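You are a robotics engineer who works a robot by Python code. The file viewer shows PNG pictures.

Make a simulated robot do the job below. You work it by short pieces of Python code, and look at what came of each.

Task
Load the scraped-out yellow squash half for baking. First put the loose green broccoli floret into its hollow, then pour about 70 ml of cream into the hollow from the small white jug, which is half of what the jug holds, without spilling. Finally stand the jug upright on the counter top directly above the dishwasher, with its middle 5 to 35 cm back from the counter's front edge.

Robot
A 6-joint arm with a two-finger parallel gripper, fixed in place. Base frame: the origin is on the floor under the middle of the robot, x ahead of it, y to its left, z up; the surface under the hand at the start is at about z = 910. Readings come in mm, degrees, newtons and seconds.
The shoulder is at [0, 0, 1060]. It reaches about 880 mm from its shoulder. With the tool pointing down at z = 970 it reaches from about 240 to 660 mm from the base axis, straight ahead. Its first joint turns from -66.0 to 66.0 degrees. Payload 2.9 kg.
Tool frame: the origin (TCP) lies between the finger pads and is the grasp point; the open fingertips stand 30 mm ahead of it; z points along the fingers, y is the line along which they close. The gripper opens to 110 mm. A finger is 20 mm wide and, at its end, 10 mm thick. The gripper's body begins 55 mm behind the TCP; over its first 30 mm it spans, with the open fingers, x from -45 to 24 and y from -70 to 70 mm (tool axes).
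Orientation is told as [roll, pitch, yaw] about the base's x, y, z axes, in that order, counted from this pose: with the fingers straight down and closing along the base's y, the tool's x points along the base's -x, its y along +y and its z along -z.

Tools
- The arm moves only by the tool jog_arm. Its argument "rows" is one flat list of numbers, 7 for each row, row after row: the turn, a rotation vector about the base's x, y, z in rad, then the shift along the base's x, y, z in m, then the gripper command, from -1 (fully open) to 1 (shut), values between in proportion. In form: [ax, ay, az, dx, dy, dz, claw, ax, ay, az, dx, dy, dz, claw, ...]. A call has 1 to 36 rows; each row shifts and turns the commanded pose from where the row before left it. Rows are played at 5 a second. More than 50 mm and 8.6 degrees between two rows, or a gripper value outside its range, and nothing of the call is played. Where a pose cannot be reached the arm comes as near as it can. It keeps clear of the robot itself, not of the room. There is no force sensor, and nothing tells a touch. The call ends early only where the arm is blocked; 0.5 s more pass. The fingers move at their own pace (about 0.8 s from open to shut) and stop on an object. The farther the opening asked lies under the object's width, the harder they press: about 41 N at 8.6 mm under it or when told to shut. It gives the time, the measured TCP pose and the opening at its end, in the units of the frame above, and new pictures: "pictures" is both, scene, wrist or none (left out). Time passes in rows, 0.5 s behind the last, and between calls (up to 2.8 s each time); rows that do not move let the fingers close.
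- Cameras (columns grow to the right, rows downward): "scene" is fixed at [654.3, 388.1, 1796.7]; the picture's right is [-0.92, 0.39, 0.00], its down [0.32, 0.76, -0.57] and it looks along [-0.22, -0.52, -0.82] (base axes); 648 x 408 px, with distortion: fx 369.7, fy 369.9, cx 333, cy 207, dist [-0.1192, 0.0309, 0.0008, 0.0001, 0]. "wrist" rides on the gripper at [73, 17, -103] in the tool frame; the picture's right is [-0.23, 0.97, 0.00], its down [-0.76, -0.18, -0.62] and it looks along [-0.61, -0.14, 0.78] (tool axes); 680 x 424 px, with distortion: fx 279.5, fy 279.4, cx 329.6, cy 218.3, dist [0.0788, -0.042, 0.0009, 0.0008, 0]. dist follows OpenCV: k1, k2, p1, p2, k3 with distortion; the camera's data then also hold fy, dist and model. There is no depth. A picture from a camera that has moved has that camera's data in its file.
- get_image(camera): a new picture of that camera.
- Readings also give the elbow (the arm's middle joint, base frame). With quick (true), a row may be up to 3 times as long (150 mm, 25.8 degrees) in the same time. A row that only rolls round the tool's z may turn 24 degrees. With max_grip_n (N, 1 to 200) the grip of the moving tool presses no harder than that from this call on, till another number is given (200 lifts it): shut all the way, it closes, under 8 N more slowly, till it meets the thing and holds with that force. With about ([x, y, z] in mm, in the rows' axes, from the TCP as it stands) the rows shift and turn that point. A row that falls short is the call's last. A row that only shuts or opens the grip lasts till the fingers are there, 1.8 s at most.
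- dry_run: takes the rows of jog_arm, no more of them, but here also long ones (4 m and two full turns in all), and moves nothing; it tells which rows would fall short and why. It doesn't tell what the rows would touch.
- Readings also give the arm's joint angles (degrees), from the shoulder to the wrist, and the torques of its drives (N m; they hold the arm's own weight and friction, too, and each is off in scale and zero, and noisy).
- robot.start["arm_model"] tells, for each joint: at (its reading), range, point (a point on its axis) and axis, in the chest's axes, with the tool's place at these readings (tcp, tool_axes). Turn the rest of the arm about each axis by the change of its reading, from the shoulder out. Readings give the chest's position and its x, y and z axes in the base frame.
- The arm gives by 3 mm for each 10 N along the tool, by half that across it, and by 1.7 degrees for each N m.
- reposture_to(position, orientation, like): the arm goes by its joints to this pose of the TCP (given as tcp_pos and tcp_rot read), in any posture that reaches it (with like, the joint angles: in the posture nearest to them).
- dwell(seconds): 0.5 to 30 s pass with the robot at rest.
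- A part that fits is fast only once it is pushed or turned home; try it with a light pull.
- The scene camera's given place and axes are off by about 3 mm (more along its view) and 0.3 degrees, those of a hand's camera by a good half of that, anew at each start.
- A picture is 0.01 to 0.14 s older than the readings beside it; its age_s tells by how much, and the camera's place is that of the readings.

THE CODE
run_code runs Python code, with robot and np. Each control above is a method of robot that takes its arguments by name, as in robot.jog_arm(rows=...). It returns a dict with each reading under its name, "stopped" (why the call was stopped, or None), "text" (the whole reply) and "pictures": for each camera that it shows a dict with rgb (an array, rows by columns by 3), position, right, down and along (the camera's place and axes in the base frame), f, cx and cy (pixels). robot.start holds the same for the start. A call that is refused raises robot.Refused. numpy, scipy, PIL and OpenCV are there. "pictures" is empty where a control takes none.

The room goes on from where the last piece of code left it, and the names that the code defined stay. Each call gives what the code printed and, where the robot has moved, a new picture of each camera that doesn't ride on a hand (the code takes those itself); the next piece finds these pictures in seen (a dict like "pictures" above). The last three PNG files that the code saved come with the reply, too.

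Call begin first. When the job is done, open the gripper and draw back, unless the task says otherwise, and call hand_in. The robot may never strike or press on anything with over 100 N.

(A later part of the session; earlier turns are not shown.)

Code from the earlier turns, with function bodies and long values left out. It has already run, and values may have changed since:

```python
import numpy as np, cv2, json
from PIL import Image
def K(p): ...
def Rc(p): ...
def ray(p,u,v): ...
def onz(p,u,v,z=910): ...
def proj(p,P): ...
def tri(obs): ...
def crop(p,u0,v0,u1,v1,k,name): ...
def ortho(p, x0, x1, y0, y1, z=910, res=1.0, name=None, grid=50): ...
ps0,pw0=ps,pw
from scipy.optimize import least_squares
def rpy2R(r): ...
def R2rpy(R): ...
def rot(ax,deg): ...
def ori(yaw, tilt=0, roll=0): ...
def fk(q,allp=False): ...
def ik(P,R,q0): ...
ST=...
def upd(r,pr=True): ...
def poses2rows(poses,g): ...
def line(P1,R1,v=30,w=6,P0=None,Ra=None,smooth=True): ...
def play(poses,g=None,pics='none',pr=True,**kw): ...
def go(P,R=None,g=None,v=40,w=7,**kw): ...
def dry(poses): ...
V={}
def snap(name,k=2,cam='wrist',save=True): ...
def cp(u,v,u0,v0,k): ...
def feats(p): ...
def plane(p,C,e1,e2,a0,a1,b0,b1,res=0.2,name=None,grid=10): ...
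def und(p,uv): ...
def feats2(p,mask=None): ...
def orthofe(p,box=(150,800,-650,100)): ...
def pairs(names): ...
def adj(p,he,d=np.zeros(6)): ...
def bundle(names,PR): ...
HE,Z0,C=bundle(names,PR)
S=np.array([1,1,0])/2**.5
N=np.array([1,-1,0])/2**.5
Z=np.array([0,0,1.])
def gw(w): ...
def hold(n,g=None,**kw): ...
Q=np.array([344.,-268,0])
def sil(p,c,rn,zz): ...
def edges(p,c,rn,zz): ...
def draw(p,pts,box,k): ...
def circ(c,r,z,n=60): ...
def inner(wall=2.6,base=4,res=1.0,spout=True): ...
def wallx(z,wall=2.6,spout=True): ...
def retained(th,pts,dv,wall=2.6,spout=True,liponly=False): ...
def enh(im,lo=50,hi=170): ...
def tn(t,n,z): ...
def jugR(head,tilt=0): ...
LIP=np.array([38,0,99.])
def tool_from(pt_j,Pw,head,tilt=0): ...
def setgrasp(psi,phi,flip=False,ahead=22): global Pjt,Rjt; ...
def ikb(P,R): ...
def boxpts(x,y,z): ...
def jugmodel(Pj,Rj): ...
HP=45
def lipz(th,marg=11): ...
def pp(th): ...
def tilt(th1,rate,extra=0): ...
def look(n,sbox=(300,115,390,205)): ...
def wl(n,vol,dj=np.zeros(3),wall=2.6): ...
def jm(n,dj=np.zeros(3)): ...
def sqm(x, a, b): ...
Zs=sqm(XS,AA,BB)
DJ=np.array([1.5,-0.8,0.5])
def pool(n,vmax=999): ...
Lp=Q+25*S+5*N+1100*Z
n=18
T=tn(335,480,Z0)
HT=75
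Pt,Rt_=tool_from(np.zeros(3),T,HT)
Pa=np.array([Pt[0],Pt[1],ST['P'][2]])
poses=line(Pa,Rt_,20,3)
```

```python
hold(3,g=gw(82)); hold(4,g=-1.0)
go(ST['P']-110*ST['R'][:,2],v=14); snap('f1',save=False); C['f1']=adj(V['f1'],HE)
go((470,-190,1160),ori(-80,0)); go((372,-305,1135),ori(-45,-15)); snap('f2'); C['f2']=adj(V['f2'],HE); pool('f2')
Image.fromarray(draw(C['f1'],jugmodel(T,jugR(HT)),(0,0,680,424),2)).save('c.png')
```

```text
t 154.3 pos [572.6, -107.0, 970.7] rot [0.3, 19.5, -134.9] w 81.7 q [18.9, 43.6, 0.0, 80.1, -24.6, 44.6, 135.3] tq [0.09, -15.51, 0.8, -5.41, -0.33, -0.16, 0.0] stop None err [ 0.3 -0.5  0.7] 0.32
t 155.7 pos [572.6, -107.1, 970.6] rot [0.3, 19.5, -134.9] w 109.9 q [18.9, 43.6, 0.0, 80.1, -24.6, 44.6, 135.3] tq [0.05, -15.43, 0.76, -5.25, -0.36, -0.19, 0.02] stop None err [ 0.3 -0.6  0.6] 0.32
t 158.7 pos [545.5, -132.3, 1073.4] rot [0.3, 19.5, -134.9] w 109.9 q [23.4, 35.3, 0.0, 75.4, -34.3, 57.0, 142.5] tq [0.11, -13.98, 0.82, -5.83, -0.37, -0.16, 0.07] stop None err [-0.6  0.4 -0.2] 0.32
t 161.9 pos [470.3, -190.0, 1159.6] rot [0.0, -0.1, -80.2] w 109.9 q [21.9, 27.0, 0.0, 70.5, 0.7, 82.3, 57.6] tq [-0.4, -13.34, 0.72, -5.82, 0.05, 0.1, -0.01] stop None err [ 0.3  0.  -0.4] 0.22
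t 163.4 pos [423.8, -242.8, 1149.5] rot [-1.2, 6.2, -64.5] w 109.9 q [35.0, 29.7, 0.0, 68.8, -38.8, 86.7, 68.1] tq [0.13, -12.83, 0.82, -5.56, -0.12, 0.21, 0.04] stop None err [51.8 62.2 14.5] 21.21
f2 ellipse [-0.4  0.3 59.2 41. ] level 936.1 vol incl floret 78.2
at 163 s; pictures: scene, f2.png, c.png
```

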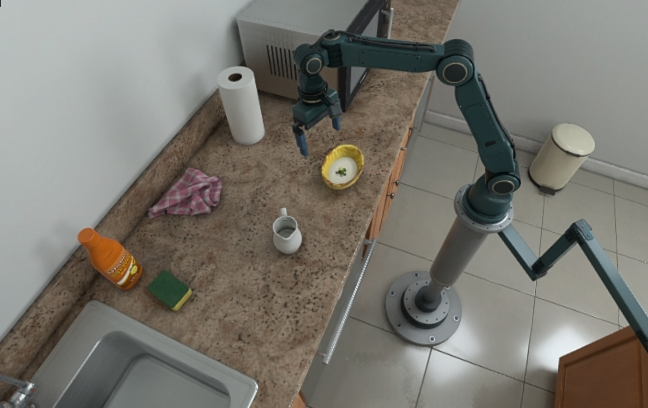

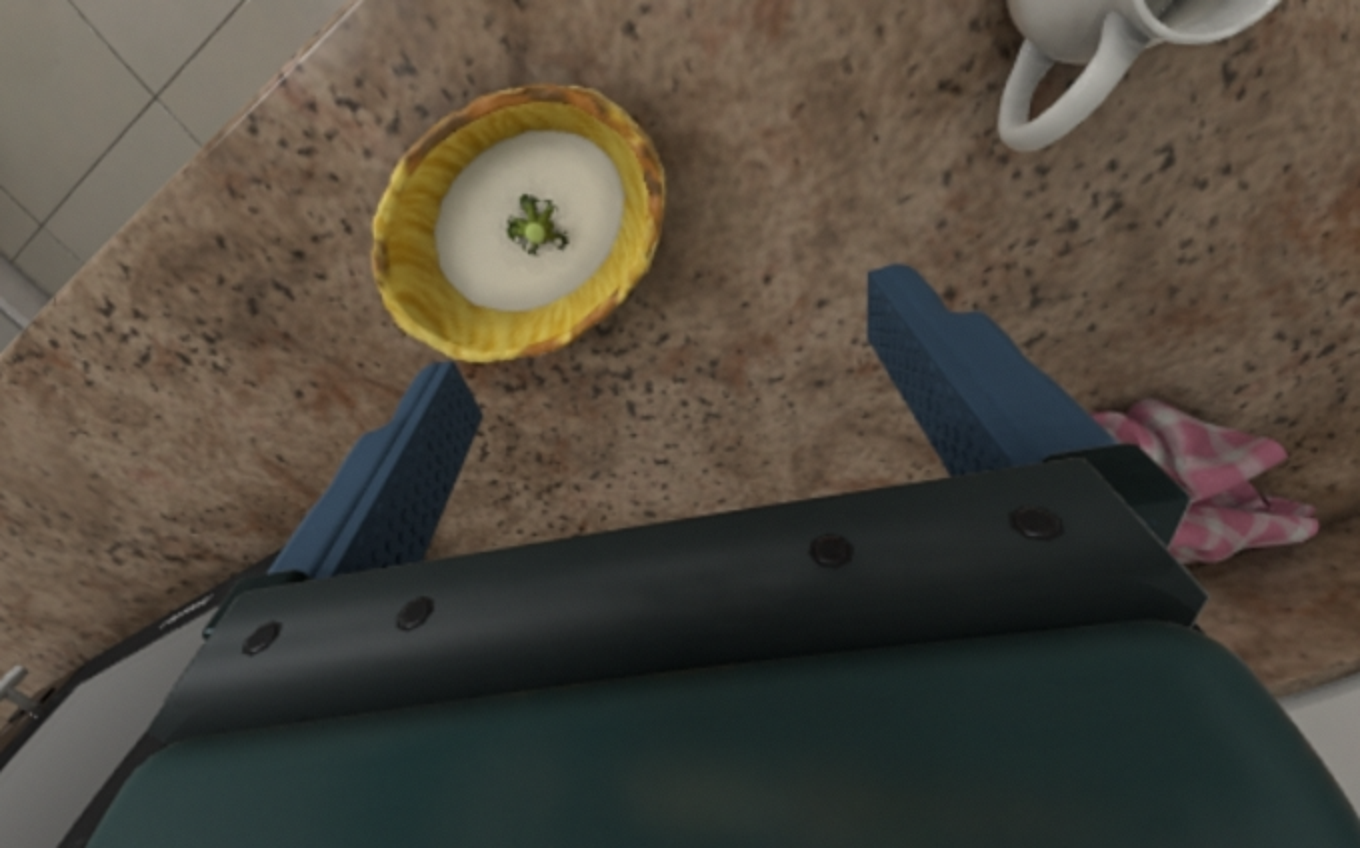

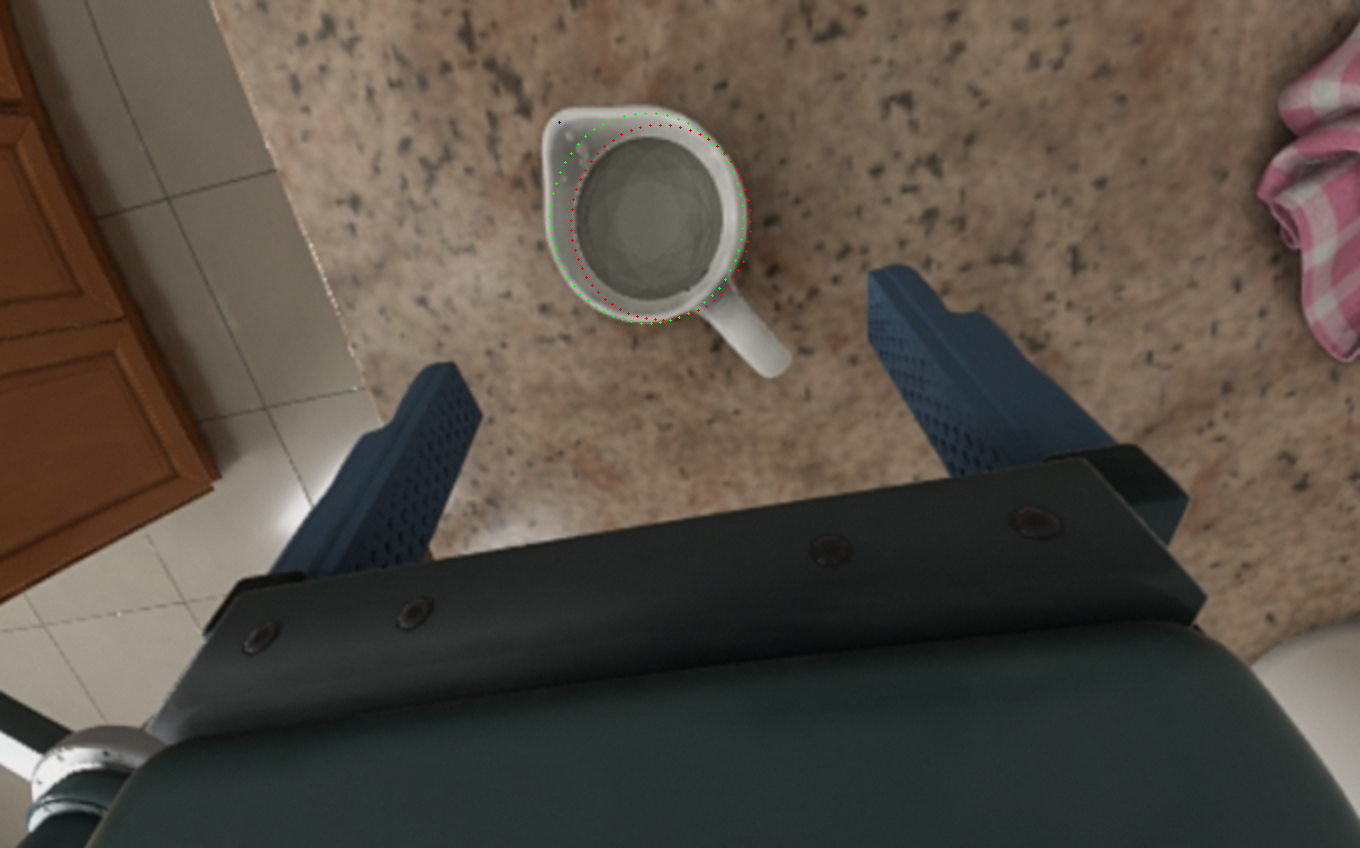

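```python
print(ST['last']['text'])
upd(robot.dwell(seconds=2),False); e=snap('end',cam='scene',save=False)
Image.fromarray(np.hstack([ps0['rgb'][40:380,60:420],e['rgb'][40:380,60:420]])).resize((1800,850),Image.BICUBIC).save('c.png')
edge=onz(C['f2'],100,76,Z0); print('edge n',edge@N,'jug back from edge',T@N-edge@N,'along',T@S)
```

```text
time_s: 163.4
tcp_pos: [423.8, -242.8, 1149.5]
tcp_rot: [-1.2, 6.2, -64.5]
gripper_width: 109.9
joint angles: [35.0, 29.7, 0.0, 68.8, -38.8, 86.7, 68.1]
joint torques: [0.13, -12.83, 0.82, -5.56, -0.12, 0.21, 0.04]
elbow: [173.0, -118.7, 1364.0]
out of reach, approached as far as the arm can: row 5 (row 5: the arm can't take that pose from this posture; short by 20.0 mm and 5.0 degrees)
joints allow a turn about the tool's z of: [110.0, -260.0]
chest position: [-0.1, 0.5, 1060.3]
chest axes: [[1.0, 0.0, 0.0], [0.0, 1.0, 0.0], [0.0, 0.0, 1.0]]
edge n 306.16232030516466 jug back from edge 173.8376796948353 along 334.99999999999994
at 165 s; pictures: scene, c.png
```

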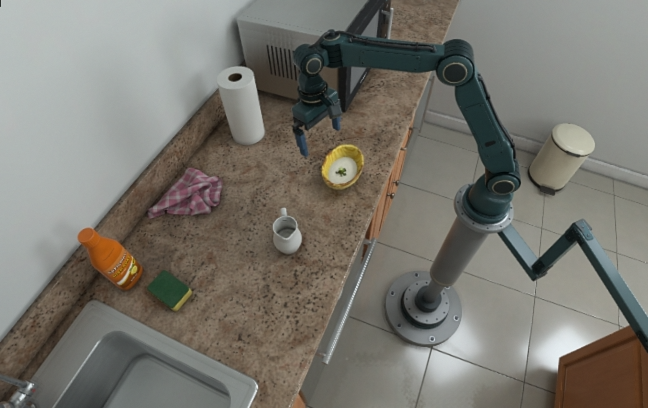

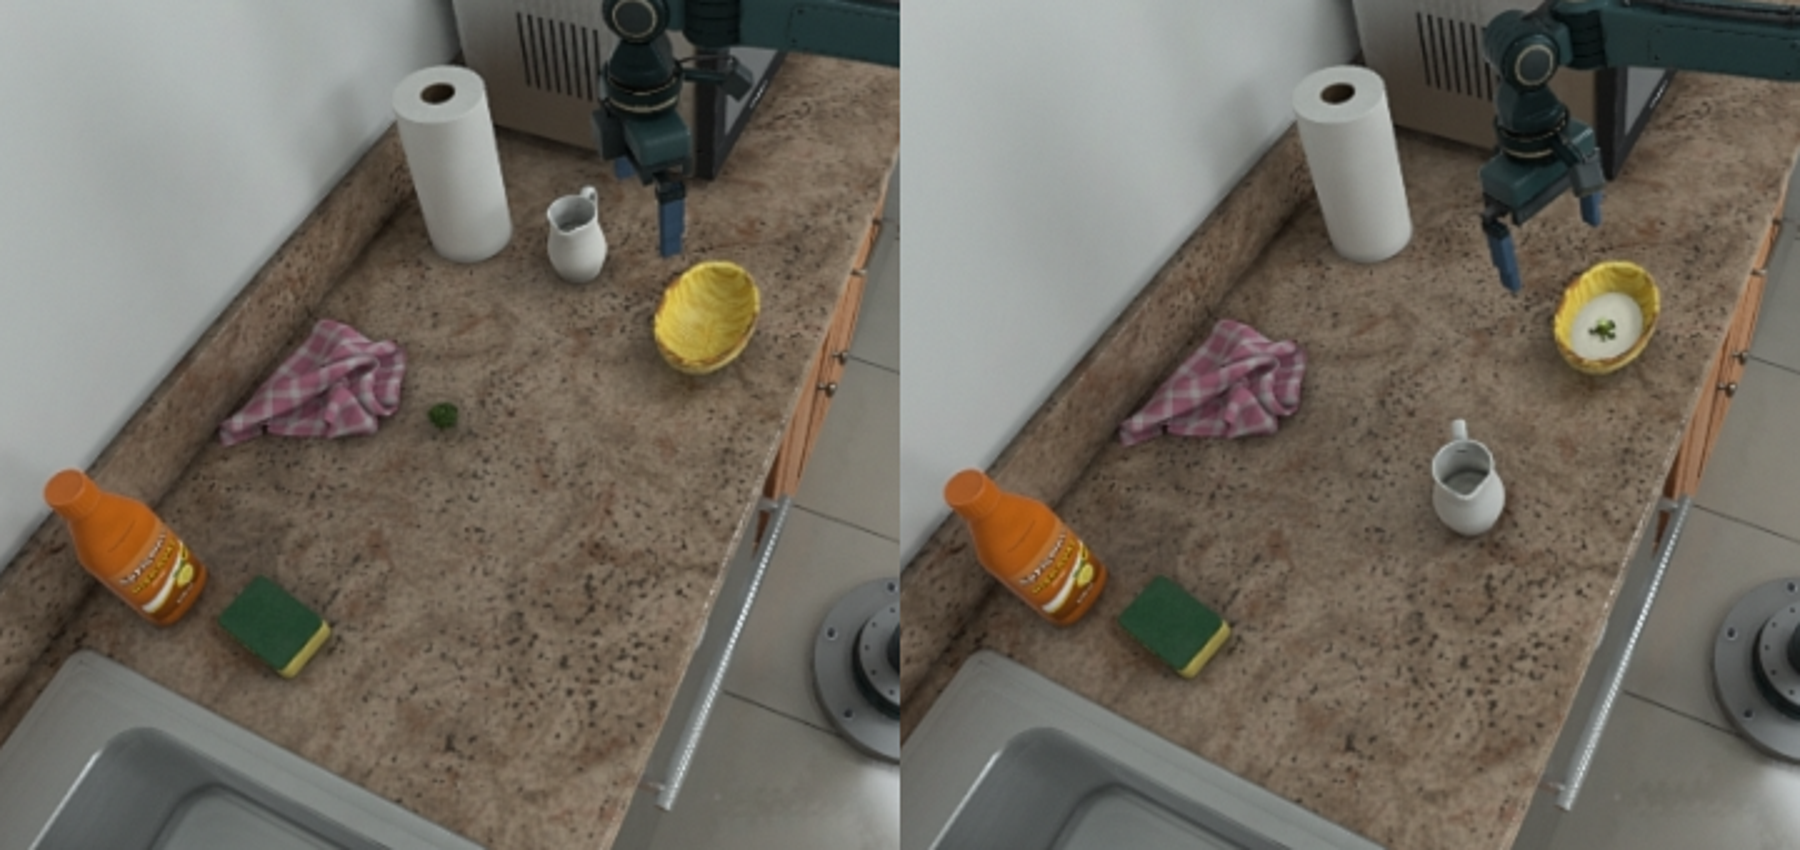

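Request:
hand_in()

```text
Handed in.
```

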